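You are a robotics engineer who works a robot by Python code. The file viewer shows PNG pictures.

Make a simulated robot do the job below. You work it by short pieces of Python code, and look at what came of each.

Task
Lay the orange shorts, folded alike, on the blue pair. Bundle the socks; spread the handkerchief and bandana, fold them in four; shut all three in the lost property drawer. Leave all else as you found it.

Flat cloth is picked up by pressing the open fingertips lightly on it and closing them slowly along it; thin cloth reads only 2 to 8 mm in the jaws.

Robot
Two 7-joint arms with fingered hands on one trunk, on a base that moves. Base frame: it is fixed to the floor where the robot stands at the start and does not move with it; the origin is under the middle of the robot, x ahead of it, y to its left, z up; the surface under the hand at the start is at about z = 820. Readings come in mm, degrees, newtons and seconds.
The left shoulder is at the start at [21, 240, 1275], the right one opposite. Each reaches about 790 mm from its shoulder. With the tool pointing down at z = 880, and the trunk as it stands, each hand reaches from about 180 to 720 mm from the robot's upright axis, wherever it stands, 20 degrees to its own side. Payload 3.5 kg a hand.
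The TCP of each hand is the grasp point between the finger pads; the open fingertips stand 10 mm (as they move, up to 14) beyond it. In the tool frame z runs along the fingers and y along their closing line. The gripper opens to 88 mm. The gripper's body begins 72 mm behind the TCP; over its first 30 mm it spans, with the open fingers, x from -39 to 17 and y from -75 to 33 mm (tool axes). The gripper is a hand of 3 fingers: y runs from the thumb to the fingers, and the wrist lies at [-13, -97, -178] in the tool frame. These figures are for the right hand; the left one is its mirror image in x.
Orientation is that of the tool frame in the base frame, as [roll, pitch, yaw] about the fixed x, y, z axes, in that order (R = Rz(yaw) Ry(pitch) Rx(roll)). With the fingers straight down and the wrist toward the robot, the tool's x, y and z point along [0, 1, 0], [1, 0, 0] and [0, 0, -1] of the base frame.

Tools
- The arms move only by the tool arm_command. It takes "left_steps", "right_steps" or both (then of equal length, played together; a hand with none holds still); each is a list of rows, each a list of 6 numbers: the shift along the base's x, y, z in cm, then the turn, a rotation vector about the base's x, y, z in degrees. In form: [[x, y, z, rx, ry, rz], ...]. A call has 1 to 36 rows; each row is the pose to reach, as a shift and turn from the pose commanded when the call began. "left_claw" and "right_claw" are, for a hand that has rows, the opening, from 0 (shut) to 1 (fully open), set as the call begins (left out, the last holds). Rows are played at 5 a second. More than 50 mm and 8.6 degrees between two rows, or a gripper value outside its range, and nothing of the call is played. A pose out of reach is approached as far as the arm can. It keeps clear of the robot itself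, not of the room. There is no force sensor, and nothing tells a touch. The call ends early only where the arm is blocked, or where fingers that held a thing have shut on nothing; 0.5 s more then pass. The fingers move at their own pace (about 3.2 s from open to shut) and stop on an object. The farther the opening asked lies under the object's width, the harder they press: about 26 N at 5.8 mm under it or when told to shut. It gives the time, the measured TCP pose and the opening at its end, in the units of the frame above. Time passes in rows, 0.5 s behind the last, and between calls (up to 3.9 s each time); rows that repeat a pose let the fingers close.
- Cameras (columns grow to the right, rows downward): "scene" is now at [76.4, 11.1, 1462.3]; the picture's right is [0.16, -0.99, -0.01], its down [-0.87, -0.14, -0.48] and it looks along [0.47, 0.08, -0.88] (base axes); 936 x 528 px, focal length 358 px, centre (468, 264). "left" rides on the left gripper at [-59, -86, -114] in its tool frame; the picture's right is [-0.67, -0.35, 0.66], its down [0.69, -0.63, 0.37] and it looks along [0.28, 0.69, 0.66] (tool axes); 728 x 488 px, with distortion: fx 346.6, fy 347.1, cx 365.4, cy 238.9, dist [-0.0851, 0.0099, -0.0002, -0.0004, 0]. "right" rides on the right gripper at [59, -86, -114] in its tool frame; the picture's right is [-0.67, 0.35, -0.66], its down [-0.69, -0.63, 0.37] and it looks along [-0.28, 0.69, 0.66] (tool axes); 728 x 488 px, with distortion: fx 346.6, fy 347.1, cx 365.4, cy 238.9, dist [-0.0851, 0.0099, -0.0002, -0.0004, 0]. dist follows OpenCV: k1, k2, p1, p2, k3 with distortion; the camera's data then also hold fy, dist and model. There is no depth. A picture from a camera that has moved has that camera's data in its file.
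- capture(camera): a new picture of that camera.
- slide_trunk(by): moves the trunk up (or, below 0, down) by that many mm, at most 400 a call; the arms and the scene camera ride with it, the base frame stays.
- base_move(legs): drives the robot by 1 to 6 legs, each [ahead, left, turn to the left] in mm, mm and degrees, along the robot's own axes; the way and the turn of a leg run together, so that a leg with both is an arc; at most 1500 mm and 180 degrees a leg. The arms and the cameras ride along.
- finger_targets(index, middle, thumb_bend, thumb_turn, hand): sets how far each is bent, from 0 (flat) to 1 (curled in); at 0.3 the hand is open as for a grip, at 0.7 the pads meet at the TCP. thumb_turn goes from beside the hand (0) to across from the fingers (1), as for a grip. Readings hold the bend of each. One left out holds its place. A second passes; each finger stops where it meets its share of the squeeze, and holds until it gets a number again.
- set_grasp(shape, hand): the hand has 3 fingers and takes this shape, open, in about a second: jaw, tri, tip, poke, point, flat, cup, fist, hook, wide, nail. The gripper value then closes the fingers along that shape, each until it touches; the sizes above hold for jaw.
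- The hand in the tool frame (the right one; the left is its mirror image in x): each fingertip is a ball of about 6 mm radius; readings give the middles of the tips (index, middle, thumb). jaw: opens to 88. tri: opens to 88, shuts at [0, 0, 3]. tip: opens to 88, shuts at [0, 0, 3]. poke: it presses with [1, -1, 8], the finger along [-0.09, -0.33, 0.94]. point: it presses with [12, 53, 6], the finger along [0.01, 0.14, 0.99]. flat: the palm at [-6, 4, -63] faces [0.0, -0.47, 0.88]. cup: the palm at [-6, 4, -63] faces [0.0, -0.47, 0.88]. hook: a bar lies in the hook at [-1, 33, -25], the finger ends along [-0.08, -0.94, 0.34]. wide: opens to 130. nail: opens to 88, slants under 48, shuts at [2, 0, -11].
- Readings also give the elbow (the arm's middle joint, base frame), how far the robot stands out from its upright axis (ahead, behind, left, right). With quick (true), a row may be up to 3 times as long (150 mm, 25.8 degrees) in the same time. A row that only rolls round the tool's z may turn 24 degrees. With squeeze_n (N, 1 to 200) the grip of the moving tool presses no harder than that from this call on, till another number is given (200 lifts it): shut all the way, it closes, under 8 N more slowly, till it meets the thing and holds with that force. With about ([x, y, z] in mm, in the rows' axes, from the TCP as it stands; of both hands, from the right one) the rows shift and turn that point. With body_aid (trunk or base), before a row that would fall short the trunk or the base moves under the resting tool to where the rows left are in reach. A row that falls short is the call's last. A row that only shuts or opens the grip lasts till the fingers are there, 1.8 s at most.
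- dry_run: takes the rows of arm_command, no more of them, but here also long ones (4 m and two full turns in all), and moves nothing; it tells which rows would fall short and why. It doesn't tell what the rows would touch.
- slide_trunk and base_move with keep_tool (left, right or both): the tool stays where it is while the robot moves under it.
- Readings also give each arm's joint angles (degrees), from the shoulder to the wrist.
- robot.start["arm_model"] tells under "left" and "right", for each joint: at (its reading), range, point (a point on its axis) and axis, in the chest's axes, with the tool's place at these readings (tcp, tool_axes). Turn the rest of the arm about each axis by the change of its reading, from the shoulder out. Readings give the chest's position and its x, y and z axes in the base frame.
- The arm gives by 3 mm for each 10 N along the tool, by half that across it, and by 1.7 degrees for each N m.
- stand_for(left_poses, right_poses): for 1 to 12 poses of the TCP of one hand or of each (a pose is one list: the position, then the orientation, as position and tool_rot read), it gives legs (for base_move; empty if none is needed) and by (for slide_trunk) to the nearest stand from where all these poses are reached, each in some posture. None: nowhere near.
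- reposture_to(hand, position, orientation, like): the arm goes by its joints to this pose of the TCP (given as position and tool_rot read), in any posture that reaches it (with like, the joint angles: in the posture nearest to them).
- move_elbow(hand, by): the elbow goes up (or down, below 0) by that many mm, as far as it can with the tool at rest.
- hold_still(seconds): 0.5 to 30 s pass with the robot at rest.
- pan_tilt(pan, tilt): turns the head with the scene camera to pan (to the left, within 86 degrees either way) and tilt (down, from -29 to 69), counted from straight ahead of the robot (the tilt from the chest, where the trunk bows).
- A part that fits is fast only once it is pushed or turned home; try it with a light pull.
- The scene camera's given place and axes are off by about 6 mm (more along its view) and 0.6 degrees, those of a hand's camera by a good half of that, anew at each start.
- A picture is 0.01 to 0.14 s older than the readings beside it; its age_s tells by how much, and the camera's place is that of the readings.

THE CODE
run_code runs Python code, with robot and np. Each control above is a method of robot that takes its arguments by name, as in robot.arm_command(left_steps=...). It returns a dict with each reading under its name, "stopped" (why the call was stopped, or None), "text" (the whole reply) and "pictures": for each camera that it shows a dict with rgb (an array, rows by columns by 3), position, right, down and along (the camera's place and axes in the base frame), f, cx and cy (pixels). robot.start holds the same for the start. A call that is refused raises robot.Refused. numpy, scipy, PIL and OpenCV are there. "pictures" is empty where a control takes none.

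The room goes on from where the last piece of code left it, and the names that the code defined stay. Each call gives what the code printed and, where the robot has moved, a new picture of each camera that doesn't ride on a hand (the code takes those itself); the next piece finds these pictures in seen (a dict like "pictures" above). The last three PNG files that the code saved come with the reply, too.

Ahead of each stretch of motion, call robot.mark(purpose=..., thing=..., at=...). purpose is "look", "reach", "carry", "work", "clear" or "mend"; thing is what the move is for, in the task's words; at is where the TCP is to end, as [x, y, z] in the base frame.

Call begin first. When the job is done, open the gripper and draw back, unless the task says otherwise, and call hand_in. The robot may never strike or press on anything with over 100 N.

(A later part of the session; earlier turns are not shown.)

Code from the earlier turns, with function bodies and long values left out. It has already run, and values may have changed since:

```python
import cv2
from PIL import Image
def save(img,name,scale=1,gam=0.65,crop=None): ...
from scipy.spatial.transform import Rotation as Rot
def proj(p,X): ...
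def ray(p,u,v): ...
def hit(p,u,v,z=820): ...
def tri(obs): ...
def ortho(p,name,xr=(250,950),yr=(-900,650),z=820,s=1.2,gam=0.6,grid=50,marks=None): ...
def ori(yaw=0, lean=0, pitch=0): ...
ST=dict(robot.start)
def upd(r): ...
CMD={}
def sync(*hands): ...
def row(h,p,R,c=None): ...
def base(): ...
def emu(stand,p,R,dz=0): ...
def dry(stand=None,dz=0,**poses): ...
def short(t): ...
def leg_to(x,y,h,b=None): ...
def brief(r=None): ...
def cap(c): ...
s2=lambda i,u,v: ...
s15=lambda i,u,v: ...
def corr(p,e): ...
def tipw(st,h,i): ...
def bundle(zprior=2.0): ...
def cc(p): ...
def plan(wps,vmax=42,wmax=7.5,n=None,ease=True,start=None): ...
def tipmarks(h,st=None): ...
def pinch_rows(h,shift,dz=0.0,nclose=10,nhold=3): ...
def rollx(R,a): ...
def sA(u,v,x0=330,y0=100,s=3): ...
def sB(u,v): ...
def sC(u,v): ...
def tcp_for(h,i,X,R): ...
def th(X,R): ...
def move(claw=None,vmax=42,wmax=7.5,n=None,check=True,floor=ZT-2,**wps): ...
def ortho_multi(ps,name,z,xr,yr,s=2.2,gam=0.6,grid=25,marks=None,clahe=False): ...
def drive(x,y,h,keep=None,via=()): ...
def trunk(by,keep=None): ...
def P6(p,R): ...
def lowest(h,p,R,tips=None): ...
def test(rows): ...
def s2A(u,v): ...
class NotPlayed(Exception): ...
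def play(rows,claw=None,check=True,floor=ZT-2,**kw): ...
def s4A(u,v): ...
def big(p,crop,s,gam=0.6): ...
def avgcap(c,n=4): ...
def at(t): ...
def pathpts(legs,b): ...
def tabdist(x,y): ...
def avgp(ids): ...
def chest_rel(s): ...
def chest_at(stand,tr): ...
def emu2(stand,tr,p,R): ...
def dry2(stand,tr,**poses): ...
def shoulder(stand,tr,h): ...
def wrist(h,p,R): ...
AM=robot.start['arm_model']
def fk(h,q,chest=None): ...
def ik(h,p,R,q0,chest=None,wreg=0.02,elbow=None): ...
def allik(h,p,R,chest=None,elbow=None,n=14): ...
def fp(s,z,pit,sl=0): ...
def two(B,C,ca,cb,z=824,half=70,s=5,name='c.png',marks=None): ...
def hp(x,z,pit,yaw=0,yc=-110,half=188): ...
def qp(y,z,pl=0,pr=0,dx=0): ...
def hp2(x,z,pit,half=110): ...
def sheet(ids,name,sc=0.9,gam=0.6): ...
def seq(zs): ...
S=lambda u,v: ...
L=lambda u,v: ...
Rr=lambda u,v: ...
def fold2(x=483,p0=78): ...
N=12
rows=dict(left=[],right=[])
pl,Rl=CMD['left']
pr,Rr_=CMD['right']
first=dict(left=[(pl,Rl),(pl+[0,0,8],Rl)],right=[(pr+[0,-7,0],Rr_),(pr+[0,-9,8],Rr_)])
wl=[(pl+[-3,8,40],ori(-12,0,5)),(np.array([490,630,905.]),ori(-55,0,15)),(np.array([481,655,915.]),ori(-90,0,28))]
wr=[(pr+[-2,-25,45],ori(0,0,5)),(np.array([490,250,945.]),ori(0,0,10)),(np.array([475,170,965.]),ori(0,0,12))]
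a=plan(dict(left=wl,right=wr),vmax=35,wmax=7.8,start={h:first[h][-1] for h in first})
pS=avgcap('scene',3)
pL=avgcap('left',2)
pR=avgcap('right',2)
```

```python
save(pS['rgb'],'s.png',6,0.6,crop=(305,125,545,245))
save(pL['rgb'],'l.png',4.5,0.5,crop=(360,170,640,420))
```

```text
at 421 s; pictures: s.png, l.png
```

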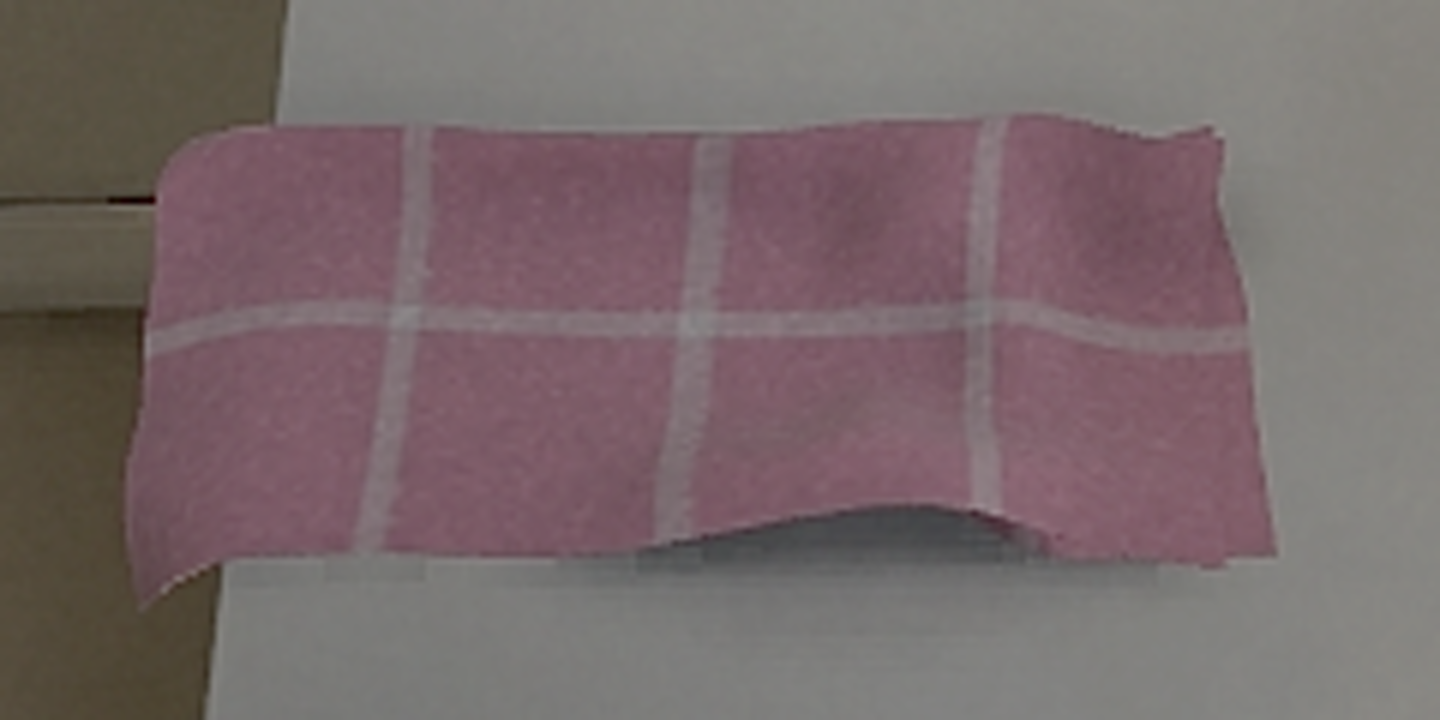

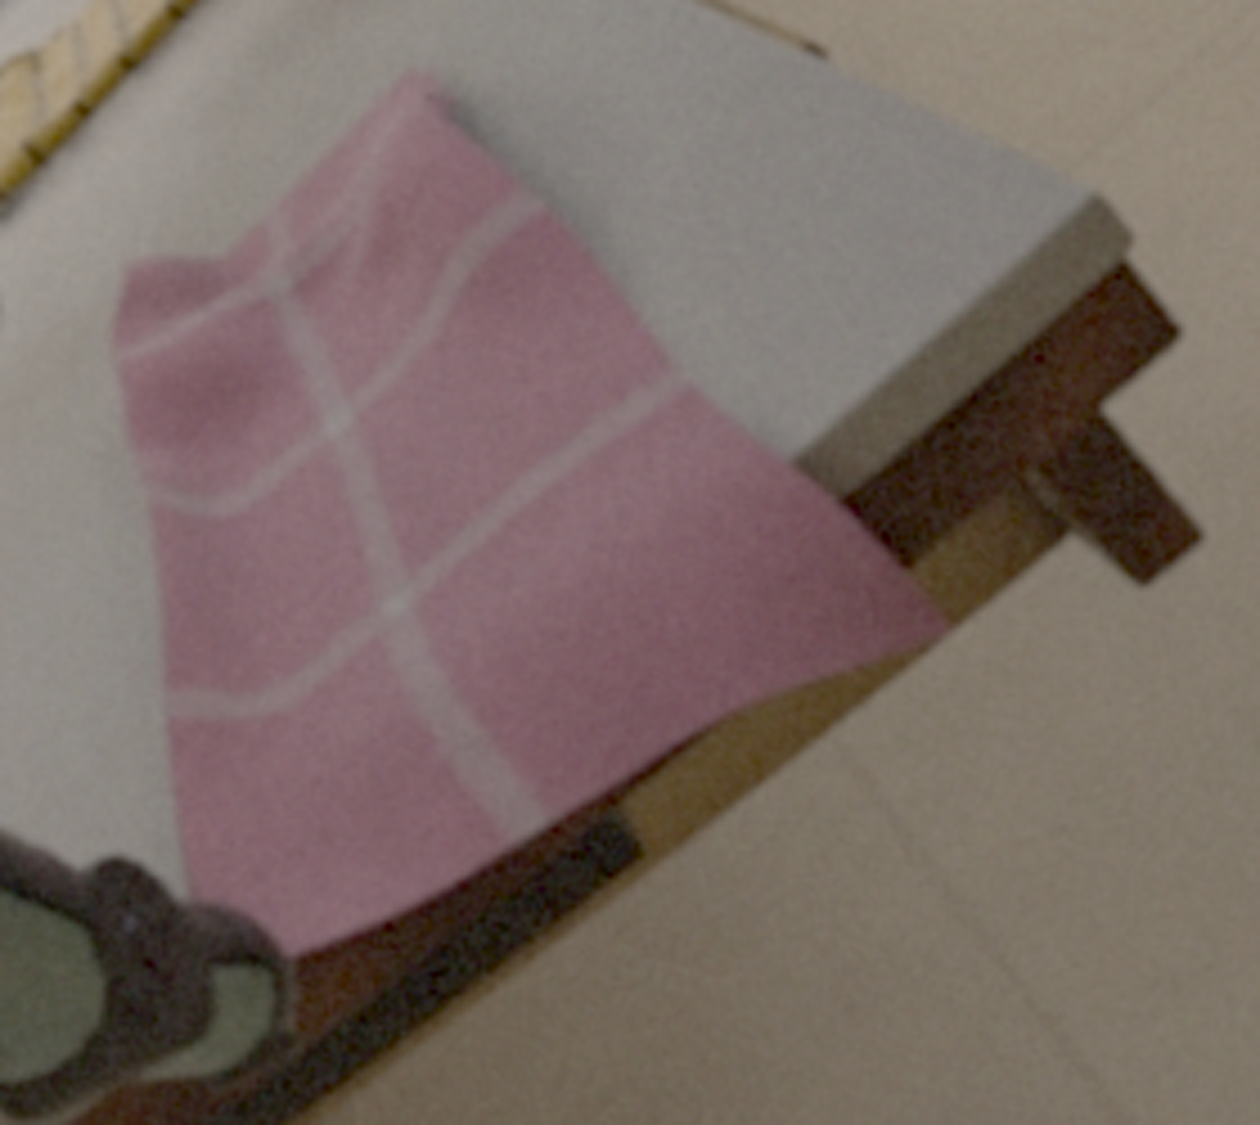

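```python
S=lambda u,v:(cc(pS),305+u/6-0.42,125+v/6-0.42)
L=lambda u,v:(cc(pL),360+u/4.5-0.39,170+v/4.5-0.39)
for nm,o in dict(qEnd=[L(530,828),S(147,345)],corner=[L(950,628),S(142,610)],qL=[L(398,603),S(405,318)],hemL=[L(682,378),S(370,553)],qM=[L(338,420),S(697,324)],hemM=[L(540,200),S(673,540)],tcorner=[L(1097,197),(cc(pS),338.5,257.5)],edgehem=[L(795,460),S(222,562)]).items():
    X,res=tri(o); print(nm,np.round(X),np.round(np.abs(res).max(),1))
Pp=[(np.array([481,652,870.]),ori(-90,0,52)),(np.array([481,634,822.]),ori(-90,0,76))]
r=move(left=Pp,claw=dict(left=0.5),vmax=22,floor=None)
pS=avgcap('scene',2); pL=avgcap('left',3)
save(pL['rgb'],'l.png',2,0.5)
```

```text
qEnd [482. 612. 817.] 0.8
corner [421. 612. 799.] 1.1
qL [487. 552. 820.] 0.7
hemL [425. 555. 819.] 0.7
qM [485. 484. 820.] 0.8
hemM [423. 486. 827.] 1.2
tcorner [367. 585. 817.] 1.4
edgehem [422. 587. 819.] 2.6
NOT PLAYED: left hand would fall short: row 6, 7, 8 (row 6: joint 5 at its end (1 is at the shoulder); short by 5.0 mm and 3.0 degrees; another posture of the arm reaches the last pose; with body_aid the robot looks for a place from which the rows are in reach)
left fingertips at the last pose, as now bent (base frame): [[476.0, 621.0, 859.0], [490.0, 621.0, 859.0], [481.0, 642.0, 782.0]]
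Traceback (most recent call last):
  File "code159", line 7, in <module>
    r=move(left=Pp,claw=dict(left=0.5),vmax=22,floor=None)
  File "code28", line 15, in move
    return play(plan(wps,vmax,wmax,n),claw,check,floor)
  File "code61", line 6, in play
    if r is None: raise NotPlayed()
                  ^^^^^^^^^^^^^^^^^
NotPlayed
at 421 s; pictures: scene
```

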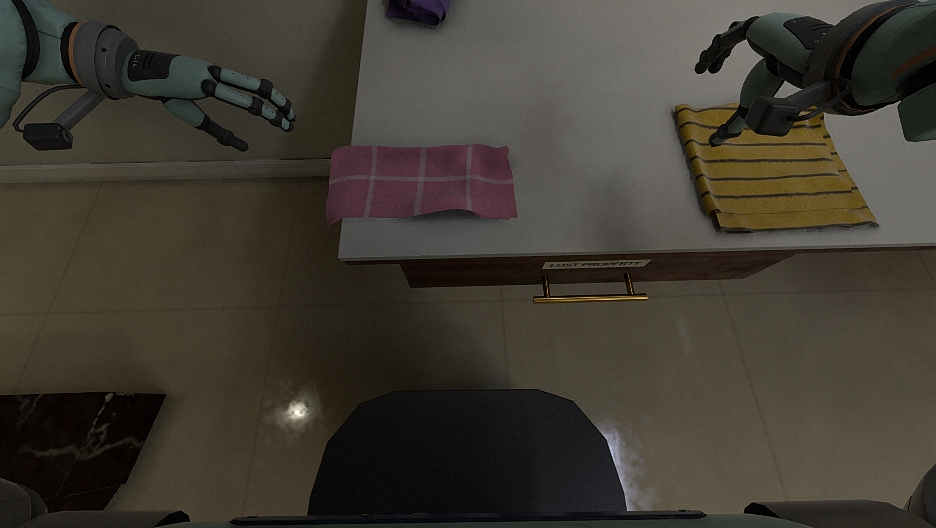

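```python
print({k:v for k,v in ST.items() if 'joint' in k}); print(AM['left']['range'])
q0=np.array(ST['left_joints'] if 'left_joints' in ST else [v for k,v in ST.items() if 'left' in k and 'joint' in k][0])
for yaw in (-90,-80,-70):
  for pit in (55,65,76):
    p=np.array([481,603,822.]);R=ori(yaw,0,pit)
    Pp=[(np.array([481,652,870.]),ori(yaw,0,pit-20)),(np.array([481,634,822.]),R),(p,R)]
    rows=plan(dict(left=Pp),vmax=22)
    q,e,el=ik('left',p,R,q0)
    print(yaw,pit,np.round(q),round(e,1),np.round(el),dry(**rows)[:110])
p=np.array([481,603,822.]);R=ori(-90,0,76)
for el in (800,850,900,950,1000):
    q,e,e2=ik('left',p,R,q0,None,0.001,el); print(el,np.round(q),round(e,1),np.round(e2))
```

```text
{'left_joint angles': [42.3, 72.1, -19.8, 98.5, 159.7, -83.7, -45.2], 'right_joint angles': [67.6, 95.4, -40.7, 142.6, 81.1, -85.2, 100.3], "left joints allow a turn about the tool's z of": [170.0, -60.0], "right joints allow a turn about the tool's z of": [110.0, -50.0]}
[[-66.0, 170.0], [-23.0, 147.0], [-147.0, 147.0], [2.0, 144.0], [-164.0, 164.0], [-164.0, 164.0], [-172.0, 172.0]]
-90 55 [ 31.  44. -13.  84. 164. -91. -61.] 0.0 [211. 852. 855.] every row is in reach
-90 65 [  29.   30.    2.   78.  164. -107.  -52.] 0.0 [207. 797. 813.] every row is in reach
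-90 76 [  34.    8.   29.   72.  164. -136.  -29.] 2.8 [222. 700. 788.] left hand would fall short: row 8, 9, 10, 11, 12 (row 8: joint 5 at its end (1 is at the shoulder); short by 1
-80 55 [ 24.  47. -13.  93. 160. -73. -69.] 0.0 [179. 870. 856.] every row is in reach
-80 65 [ 23.  38.  -6.  87. 164. -83. -69.] 0.0 [173. 835. 824.] every row is in reach
-80 76 [  23.   22.    8.   80.  164. -101.  -59.] 0.0 [174. 768. 788.] every row is in reach
-70 55 [ 17.  45.  -9. 101. 150. -60. -70.] 0.0 [146. 869. 844.] every row is in reach
-70 65 [ 16.  38.  -6.  95. 159. -68. -76.] 0.0 [140. 842. 821.] every row is in reach
-70 76 [ 17.  27.   1.  88. 164. -81. -75.] 0.0 [139. 795. 791.] every row is in reach
800 [  34.    8.   29.   72.  164. -136.  -28.] 2.8 [222. 700. 788.]
850 [  34.    8.   29.   72.  164. -136.  -28.] 2.9 [223. 700. 788.]
900 [  34.    8.   29.   72.  164. -136.  -28.] 2.9 [223. 699. 789.]
950 [  34.    8.   29.   72.  164. -137.  -28.] 3.1 [224. 699. 789.]
1000 [  34.    8.   29.   72.  164. -137.  -28.] 3.2 [224. 699. 789.]
at 421 s; pictures: scene
```

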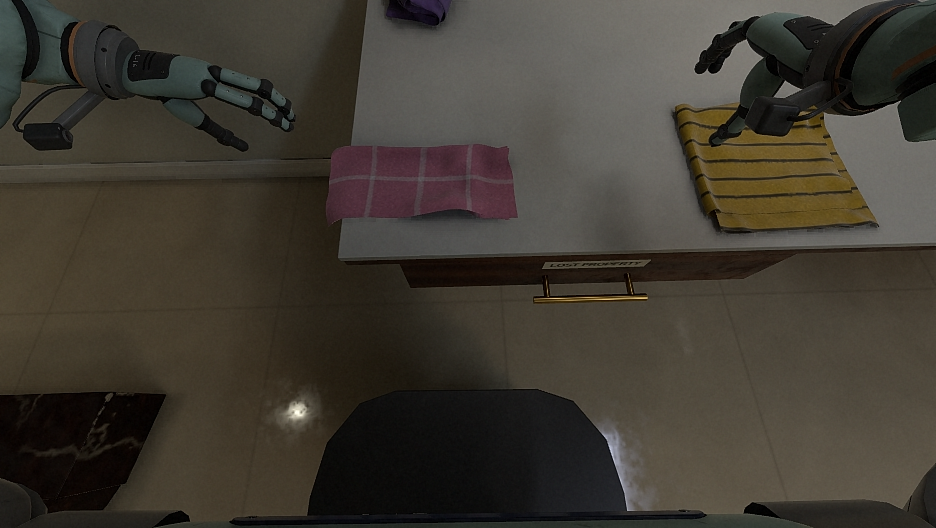

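```python
Rg=ori(-72,0,74)
def rollx(a): return Rot.from_euler('x',a,degrees=True)*Rg
print(np.round(rollx(74).apply([0,0,1]),2),np.round(rollx(114).apply([0,0,1]),2))
Pp=[(np.array([478,650,868.]),ori(-80,0,52)),(np.array([474,626,824.]),Rg)]
F=[(np.array([481,y,z],float),rollx(a)) for y,z,a in [(598,824,0),(580,860,16),(540,905,42),(490,929,72),(440,905,96),(398,870,108),(370,846,114)]]
rows=plan(dict(left=Pp+F),vmax=25); print(len(rows['left']),dry(**rows))
q=q0
for p,R in Pp+F:
    q,e,el=ik('left',p,R,q); print(np.round(p),np.round(q),round(e,1),np.round(el),np.round(wrist('left',p,R)))
r=move(left=Pp,claw=dict(left=0.5),vmax=22,floor=None)
pS=avgcap('scene',2); pL=avgcap('left',3)
save(pL['rgb'],'l.png',2,0.5)
```

```text
[ 0.3   0.01 -0.95] [ 0.3   0.62 -0.72]
31 every row is in reach
[478. 650. 868.] [ 23.  56.  -7.  95. 164. -77. -62.] 0.0 [173. 901. 891.] [456. 849. 901.]
[474. 626. 824.] [ 16.  28.   5.  88. 164. -87. -69.] 0.0 [139. 802. 795.] [425. 818. 780.]
[481. 598. 824.] [ 18.  26.   3.  89. 160. -83. -70.] 0.0 [145. 788. 789.] [432. 790. 780.]
[481. 580. 860.] [ 19.  34.   1. 104. 141. -70. -60.] 0.0 [155. 824. 811.] [432. 777. 871.]
[481. 540. 905.] [ 33.  45.  -8. 120. 112. -69. -26.] 0.0 [223. 857. 867.] [ 432.  712. 1001.]
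[481. 490. 929.] [ 64.  48. -30. 122. 102. -93.  10.] 0.0 [335. 823. 959.] [ 432.  591. 1098.]
[481. 440. 905.] [  85.   36.  -52.  111.  104. -112.   27.] 0.0 [ 394.  735. 1014.] [ 432.  464. 1101.]
[481. 398. 870.] [  91.   24.  -63.   99.  103. -118.   32.] 0.0 [ 406.  663. 1021.] [ 432.  381. 1066.]
[481. 370. 846.] [  93.   16.  -67.   89.  102. -120.   32.] 0.0 [ 403.  617. 1017.] [ 432.  332. 1040.]
t 423.2 stopped: None base [2.4, 425.7, -0.0] chest [47.4, 422.0, 1067.4] pitch 14.2 travel [-150.0, 304.0]
  left [474.5, 625.3, 822.7] [106.1, 0.2, 17.8] err [ 0.5 -0.7 -1.3] open 43.5 tips [[-5.5, 27.9, 3.3], [8.9, 28.2, 3.5], [-0.9, -28.5, 2.0]] elbow [140.0, 772.0, 781.0]
  right [475.3, 170.2, 964.6] [167.8, -0.1, 90.2] err [ 0.7 -0.4 -1.3] open 66.1 tips [[5.5, 40.0, 2.7], [-8.9, 40.2, 2.4], [0.0, -40.7, 1.5]] elbow [202.0, -95.0, 1120.0]
at 423 s; pictures: scene, l.png
```

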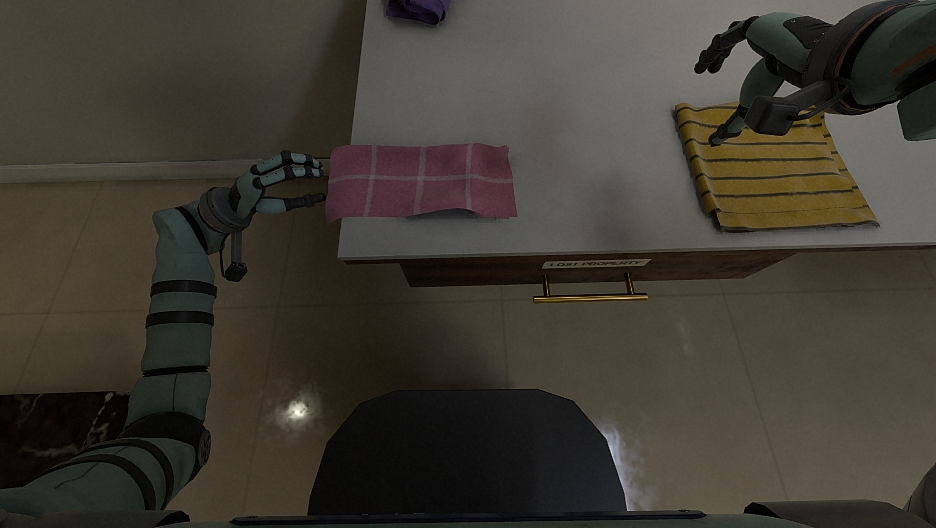

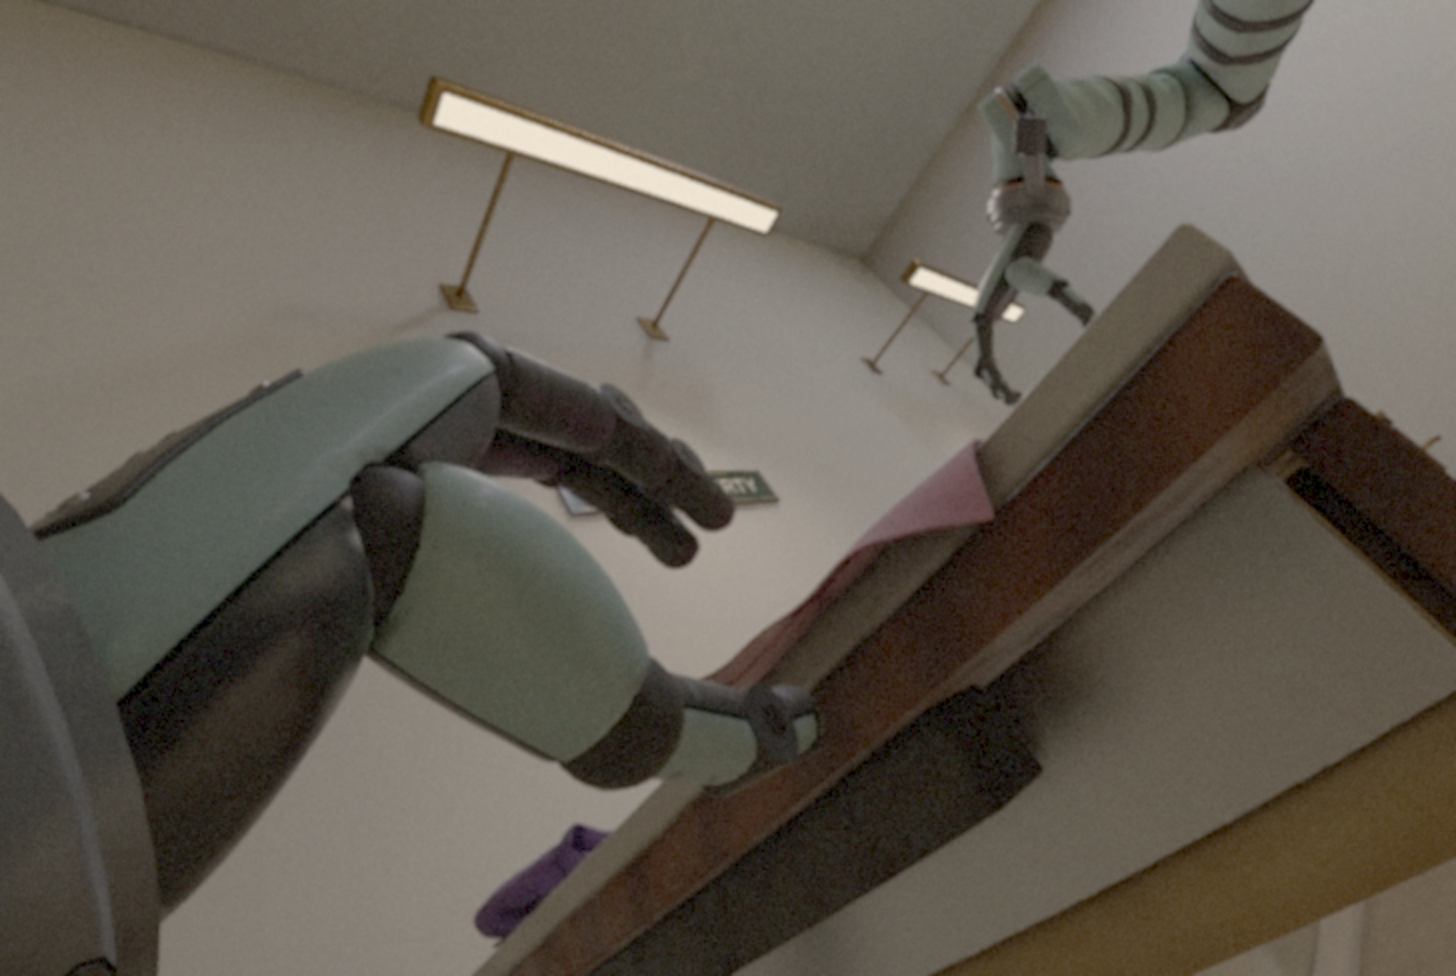

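```python
pL=avgcap('left',6)
a=pL['rgb'].copy()
im=cv2.resize((255*(a[205:365,330:520]/255.)**0.5).astype(np.uint8),None,fx=7,fy=7,interpolation=cv2.INTER_CUBIC)
for X in [(482,588,820),(482,600,820),(482,612,817),(460,588,820),(500,588,820),(540,588,820),(500,612,820)]:
    u,v=proj(cc(pL),np.array(X,float))[:2]; c=(int((u-330+.43)*7),int((v-205+.43)*7)); cv2.circle(im,c,3,(255,255,0),-1); cv2.putText(im,str(X[:2]),c,0,0.45,(255,255,0),1)
Image.fromarray(im).save('l.png')
```

```text
at 423 s; pictures: l.png
```

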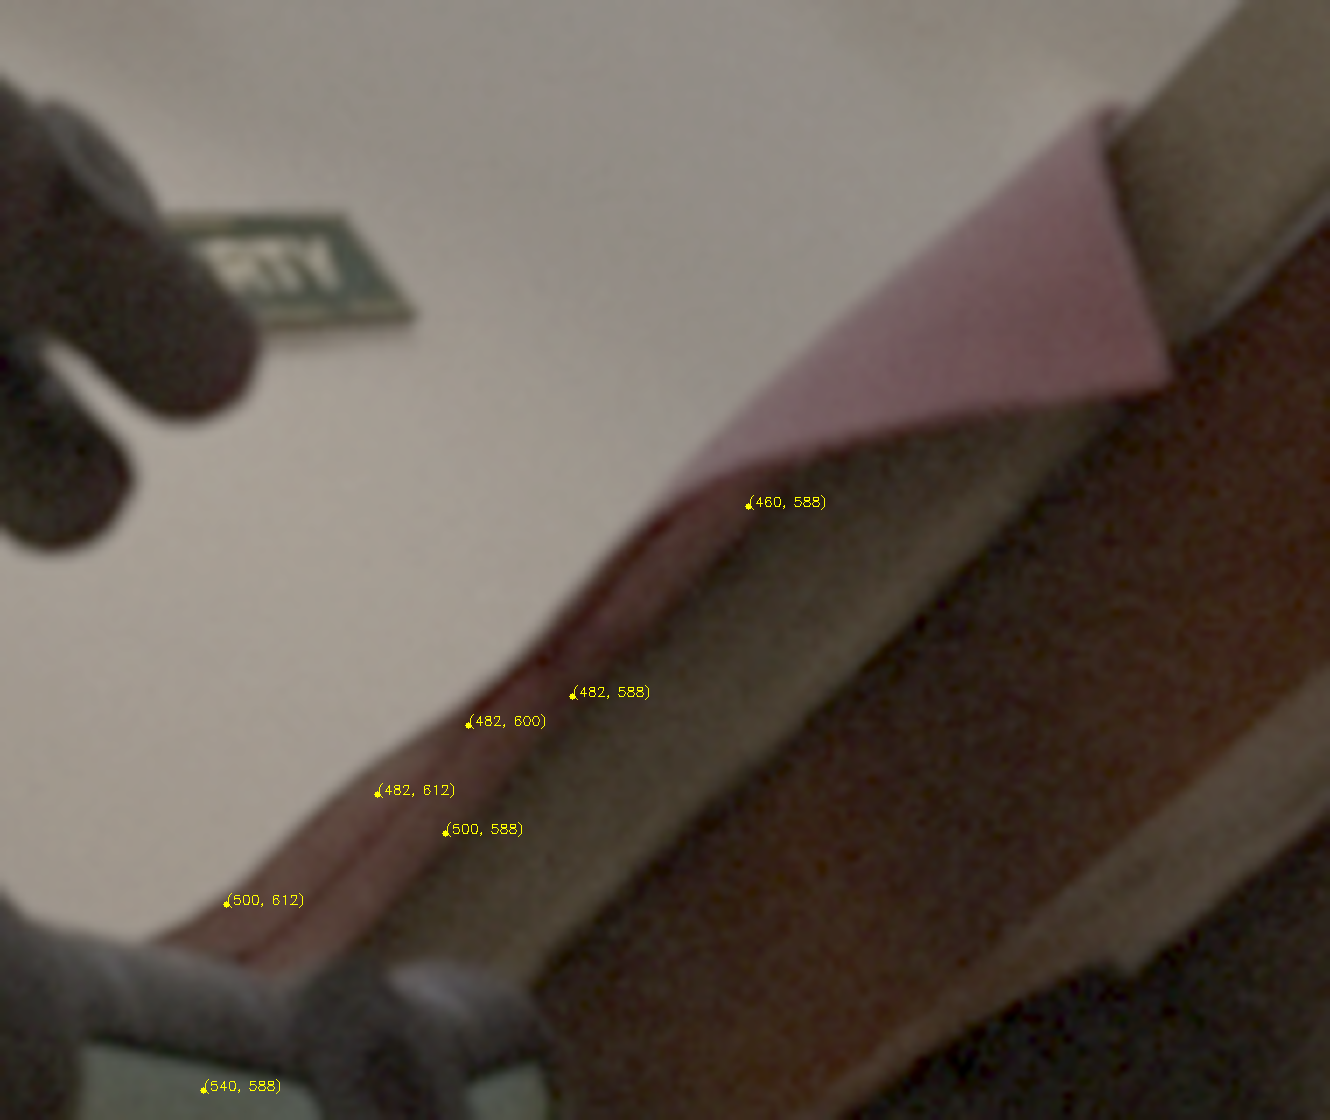

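```python
pts=[(476.5,619,821),(480,605,819.5),(483,597.5,820),(483,596.3,822),(483,596.3,824),(483,596.3,826),(483,596.3,828),(483,596.3,828.5),(483,596.3,828.5),(483,596.3,828.5)]
r=play(dict(left=[(np.array(p,float),Rg) for p in pts]),claw=dict(left=0),floor=None)
pS=avgcap('scene',2); pL=avgcap('left',4)
save(pL['rgb'],'l.png',5,0.5,crop=(280,200,540,400))
ortho_multi([pS],'o.png',823,(380,600),(320,660),s=3,gam=0.6)
```

```text
t 425.7 stopped: None base [2.4, 425.7, -0.0] chest [47.0, 422.1, 1067.4] pitch 14.1 travel [-150.0, 304.0]
  left [483.1, 596.1, 827.6] [106.1, 0.2, 18.0] err [ 0.1 -0.2 -0.9] open 0.0 tips [[-5.0, -0.7, 3.2], [10.3, 0.6, 3.5], [-0.6, -9.7, 4.5]] elbow [146.0, 756.0, 777.0]
  right [474.9, 170.3, 964.6] [167.8, -0.1, 90.2] err [ 0.3 -0.3 -1.3] open 66.1 tips [[5.5, 40.0, 2.7], [-8.9, 40.2, 2.4], [0.0, -40.7, 1.5]] elbow [202.0, -95.0, 1120.0]
at 426 s; pictures: scene, l.png, o.png
```

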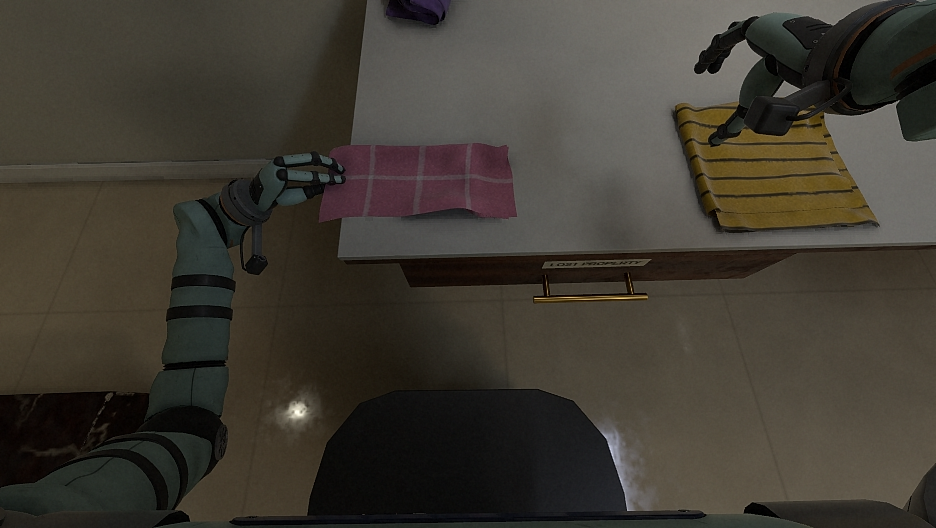

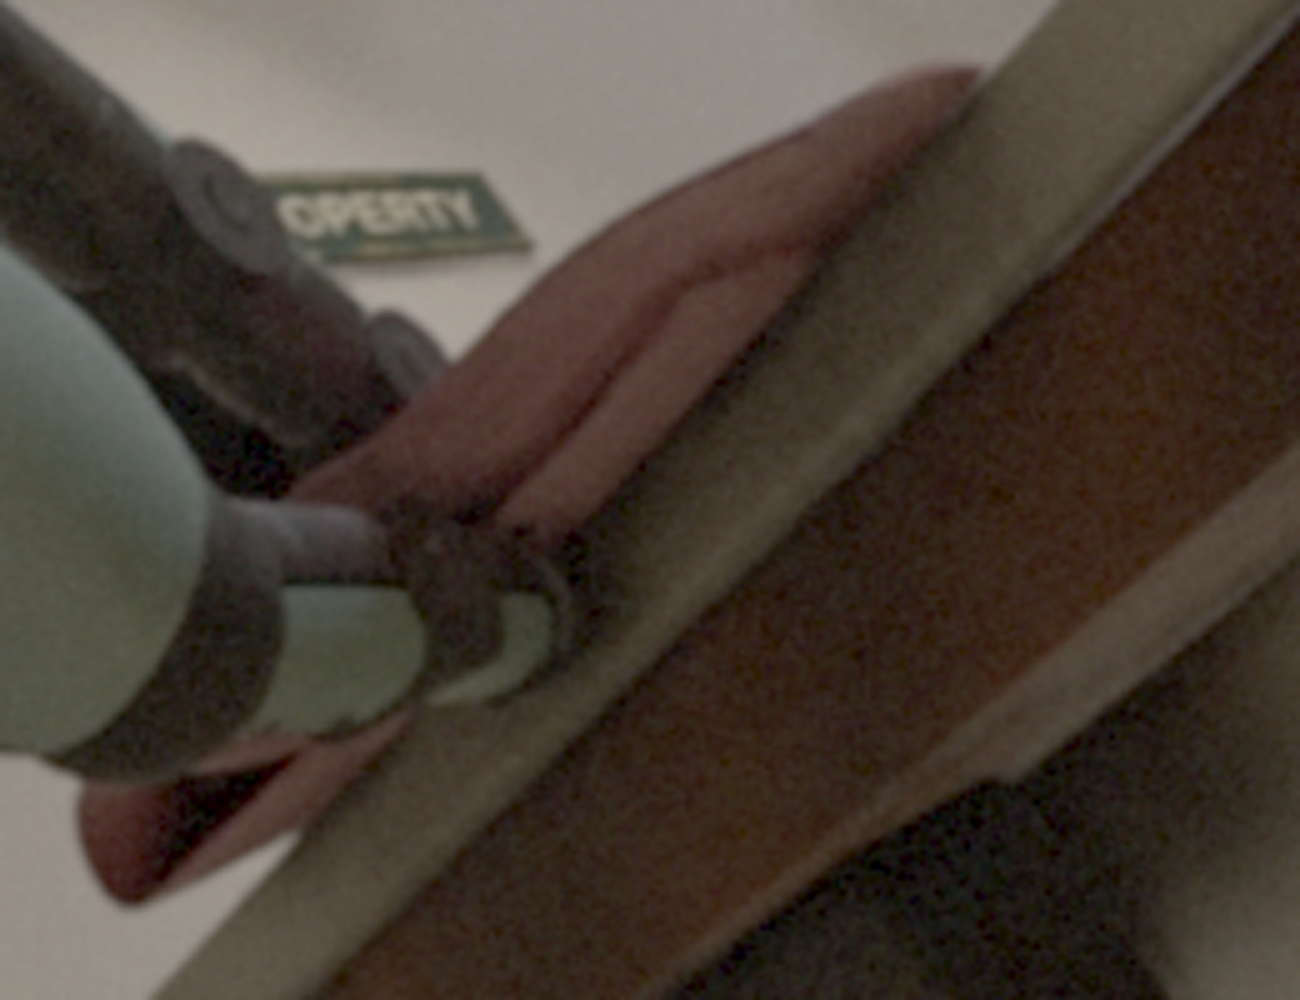

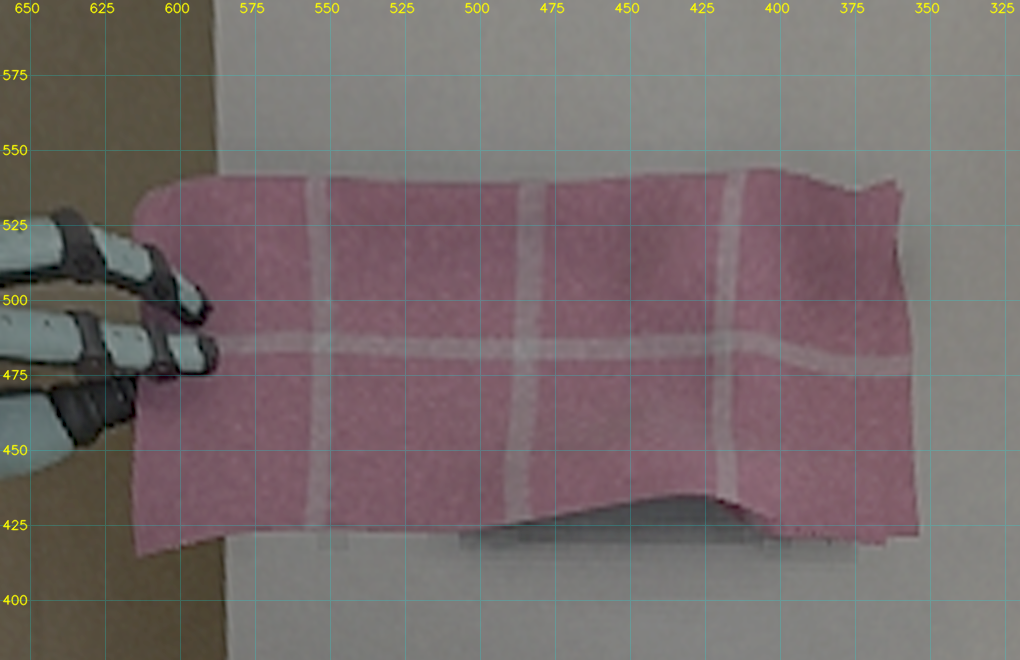

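```python
print([np.round(hit(cc(pL),280+u/5,200+v/5,819)) for u,v in [(510,510),(690,290),(810,250),(980,70)]])
robot.mark(purpose='work',thing='handkerchief, second fold',at=[483,372,846])
F=[(np.array([483,y,z],float),rollx(a)) for y,z,a in [(592,846,7),(574,874,22),(540,905,44),(495,925,70)]]
r=move(left=F,vmax=18,floor=None)
pS=avgcap('scene',3); pL=avgcap('left',3)
save(pL['rgb'],'l.png',1.8,0.55)
ortho_multi([pS],'o.png',823,(380,640),(320,660),s=3,gam=0.6)
```

```text
[array([469., 603., 819.]), array([443., 603., 819.]), array([440., 592., 819.]), array([422., 590., 819.])]
t 428.5 stopped: None base [2.4, 425.7, 0.1] chest [47.7, 421.6, 1067.7] pitch 14.1 travel [-150.0, 304.0]
  left [483.1, 494.1, 924.1] [175.0, -16.6, 6.6] err [ 0.1 -0.9 -0.9] open 0.0 tips [[-5.2, 1.6, 2.3], [10.5, 0.1, 4.2], [0.5, -6.4, 3.2]] elbow [325.0, 828.0, 949.0]
  right [475.1, 169.9, 964.3] [167.8, -0.1, 90.2] err [ 0.5 -0.7 -1.6] open 66.1 tips [[5.5, 40.0, 2.7], [-8.9, 40.2, 2.4], [0.0, -40.7, 1.5]] elbow [202.0, -95.0, 1120.0]
at 429 s; pictures: scene, l.png, o.png
```

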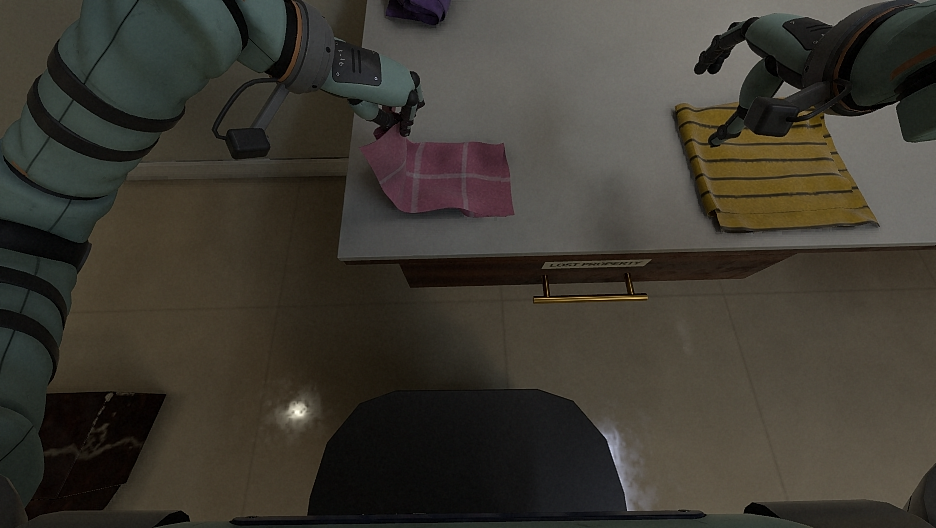

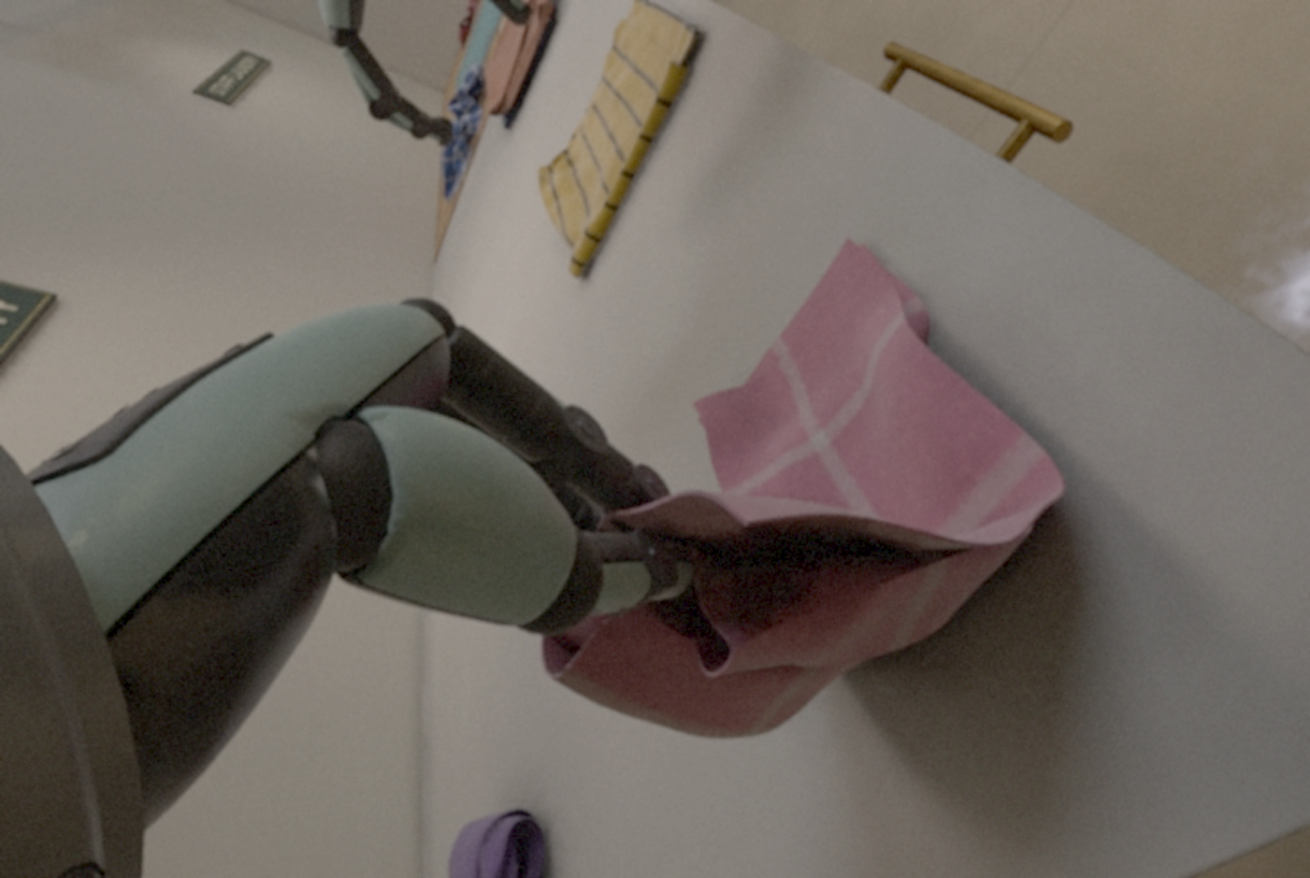

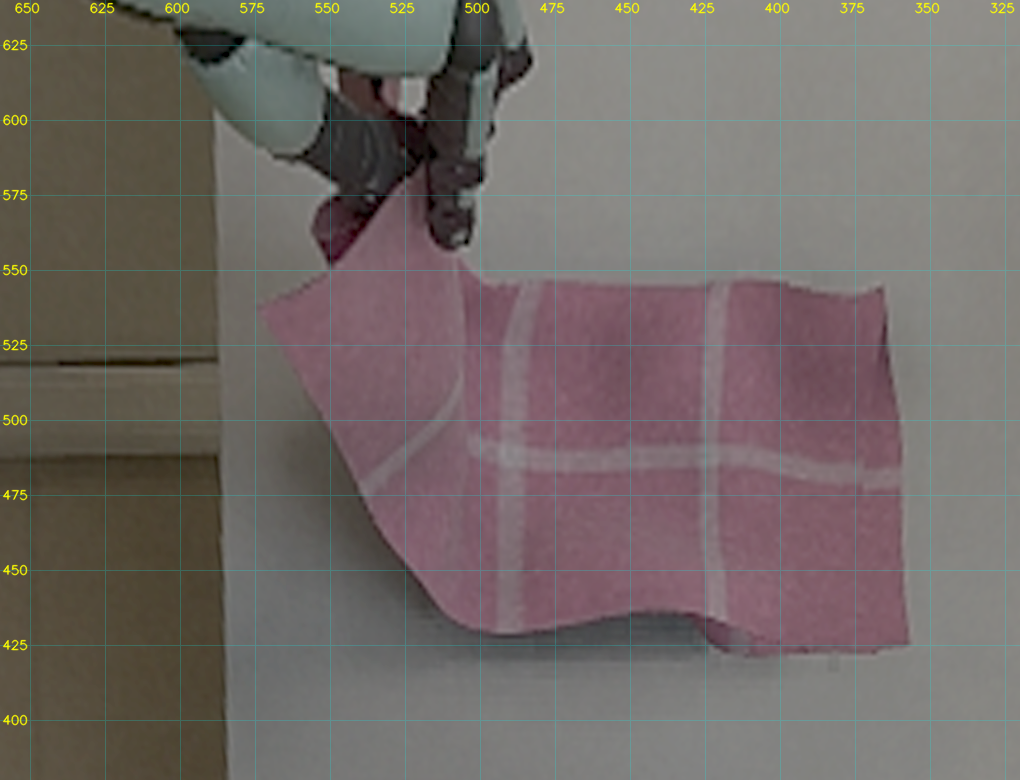

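```python
pL=avgcap('left',6)
save(pL['rgb'],'l.png',4.2,0.42,crop=(280,230,620,430))
save(pS['rgb'],'s.png',9,0.5,crop=(345,85,465,220))
```

```text
at 429 s; pictures: l.png, s.png
```

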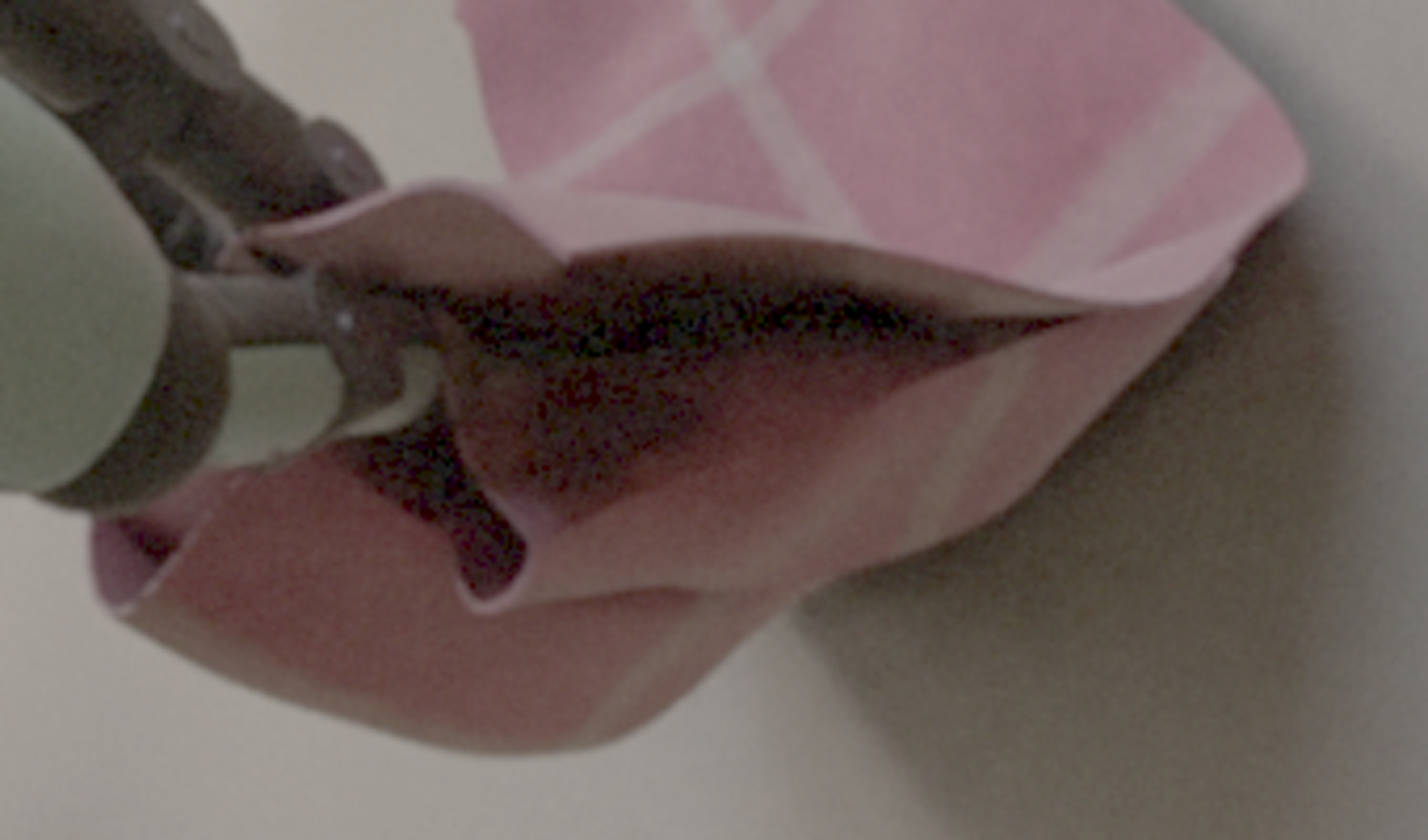

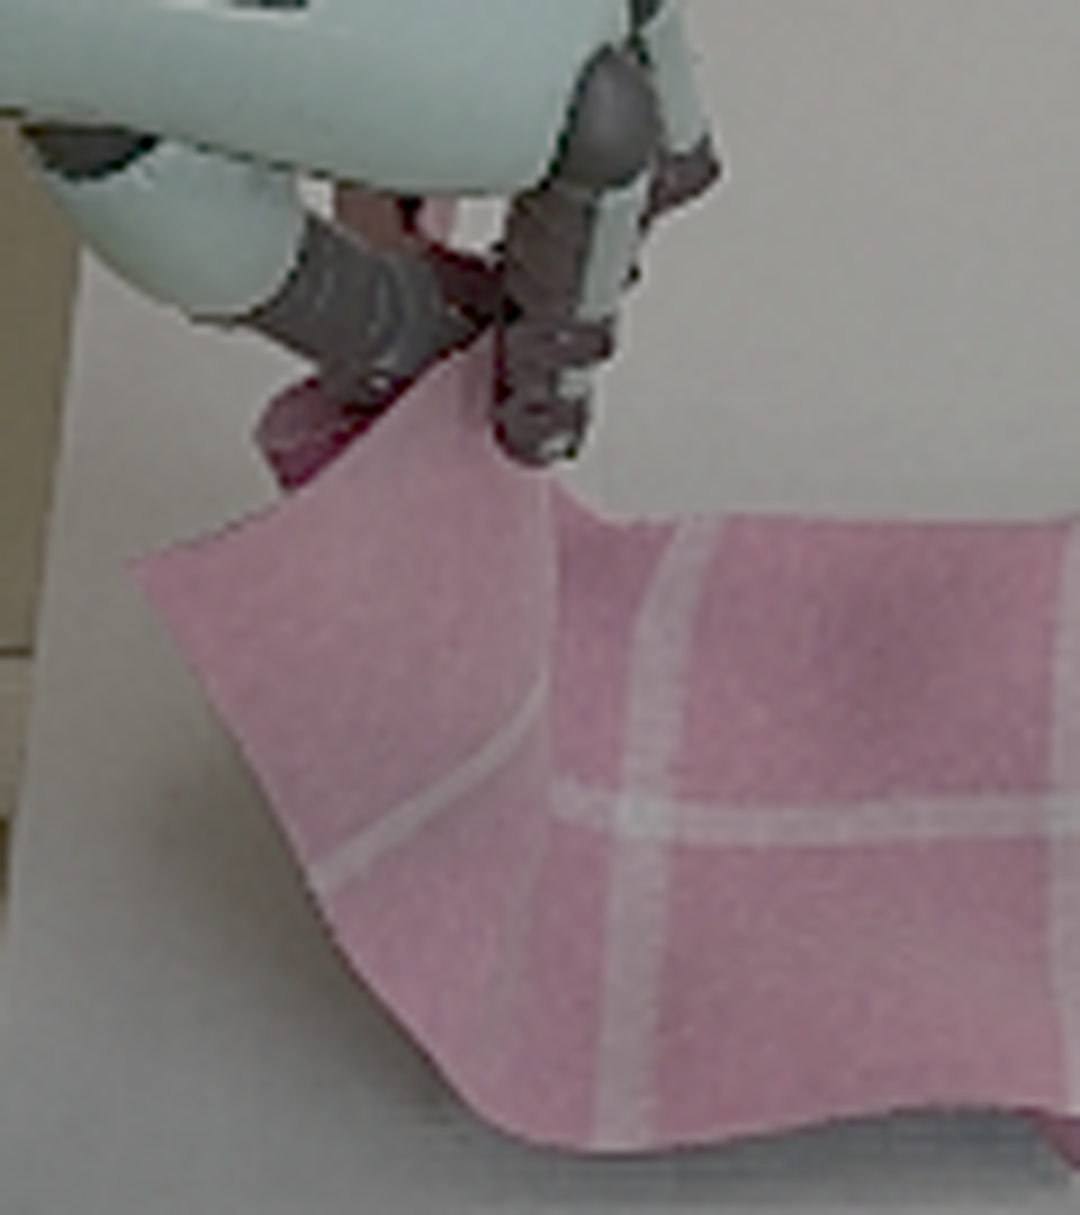

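```python
F=[(np.array([483,y,z],float),rollx(a)) for y,z,a in [(450,912,90),(412,882,104),(394,862,112)]]
r=move(left=F,vmax=16,floor=None)
pS=avgcap('scene',3); pL=avgcap('left',4)
save(pL['rgb'],'l.png',1.8,0.5)
ortho_multi([pS],'o.png',823,(380,640),(300,600),s=3,gam=0.6)
```

```text
t 431.1 stopped: None base [2.4, 425.7, -0.0] chest [48.0, 420.9, 1067.3] pitch 14.2 travel [-150.0, 304.0]
  left [483.8, 393.3, 861.3] [-140.9, -16.8, -7.0] err [ 0.8 -0.7 -0.7] open 0.0 tips [[-3.5, 2.2, 3.1], [11.4, -0.7, 4.1], [0.9, -4.2, 1.7]] elbow [406.0, 649.0, 1031.0]
  right [475.3, 169.3, 964.4] [167.8, -0.1, 90.2] err [ 0.7 -1.3 -1.5] open 66.1 tips [[5.5, 40.0, 2.7], [-8.9, 40.2, 2.4], [0.0, -40.7, 1.5]] elbow [202.0, -95.0, 1120.0]
at 431 s; pictures: scene, l.png, o.png
```

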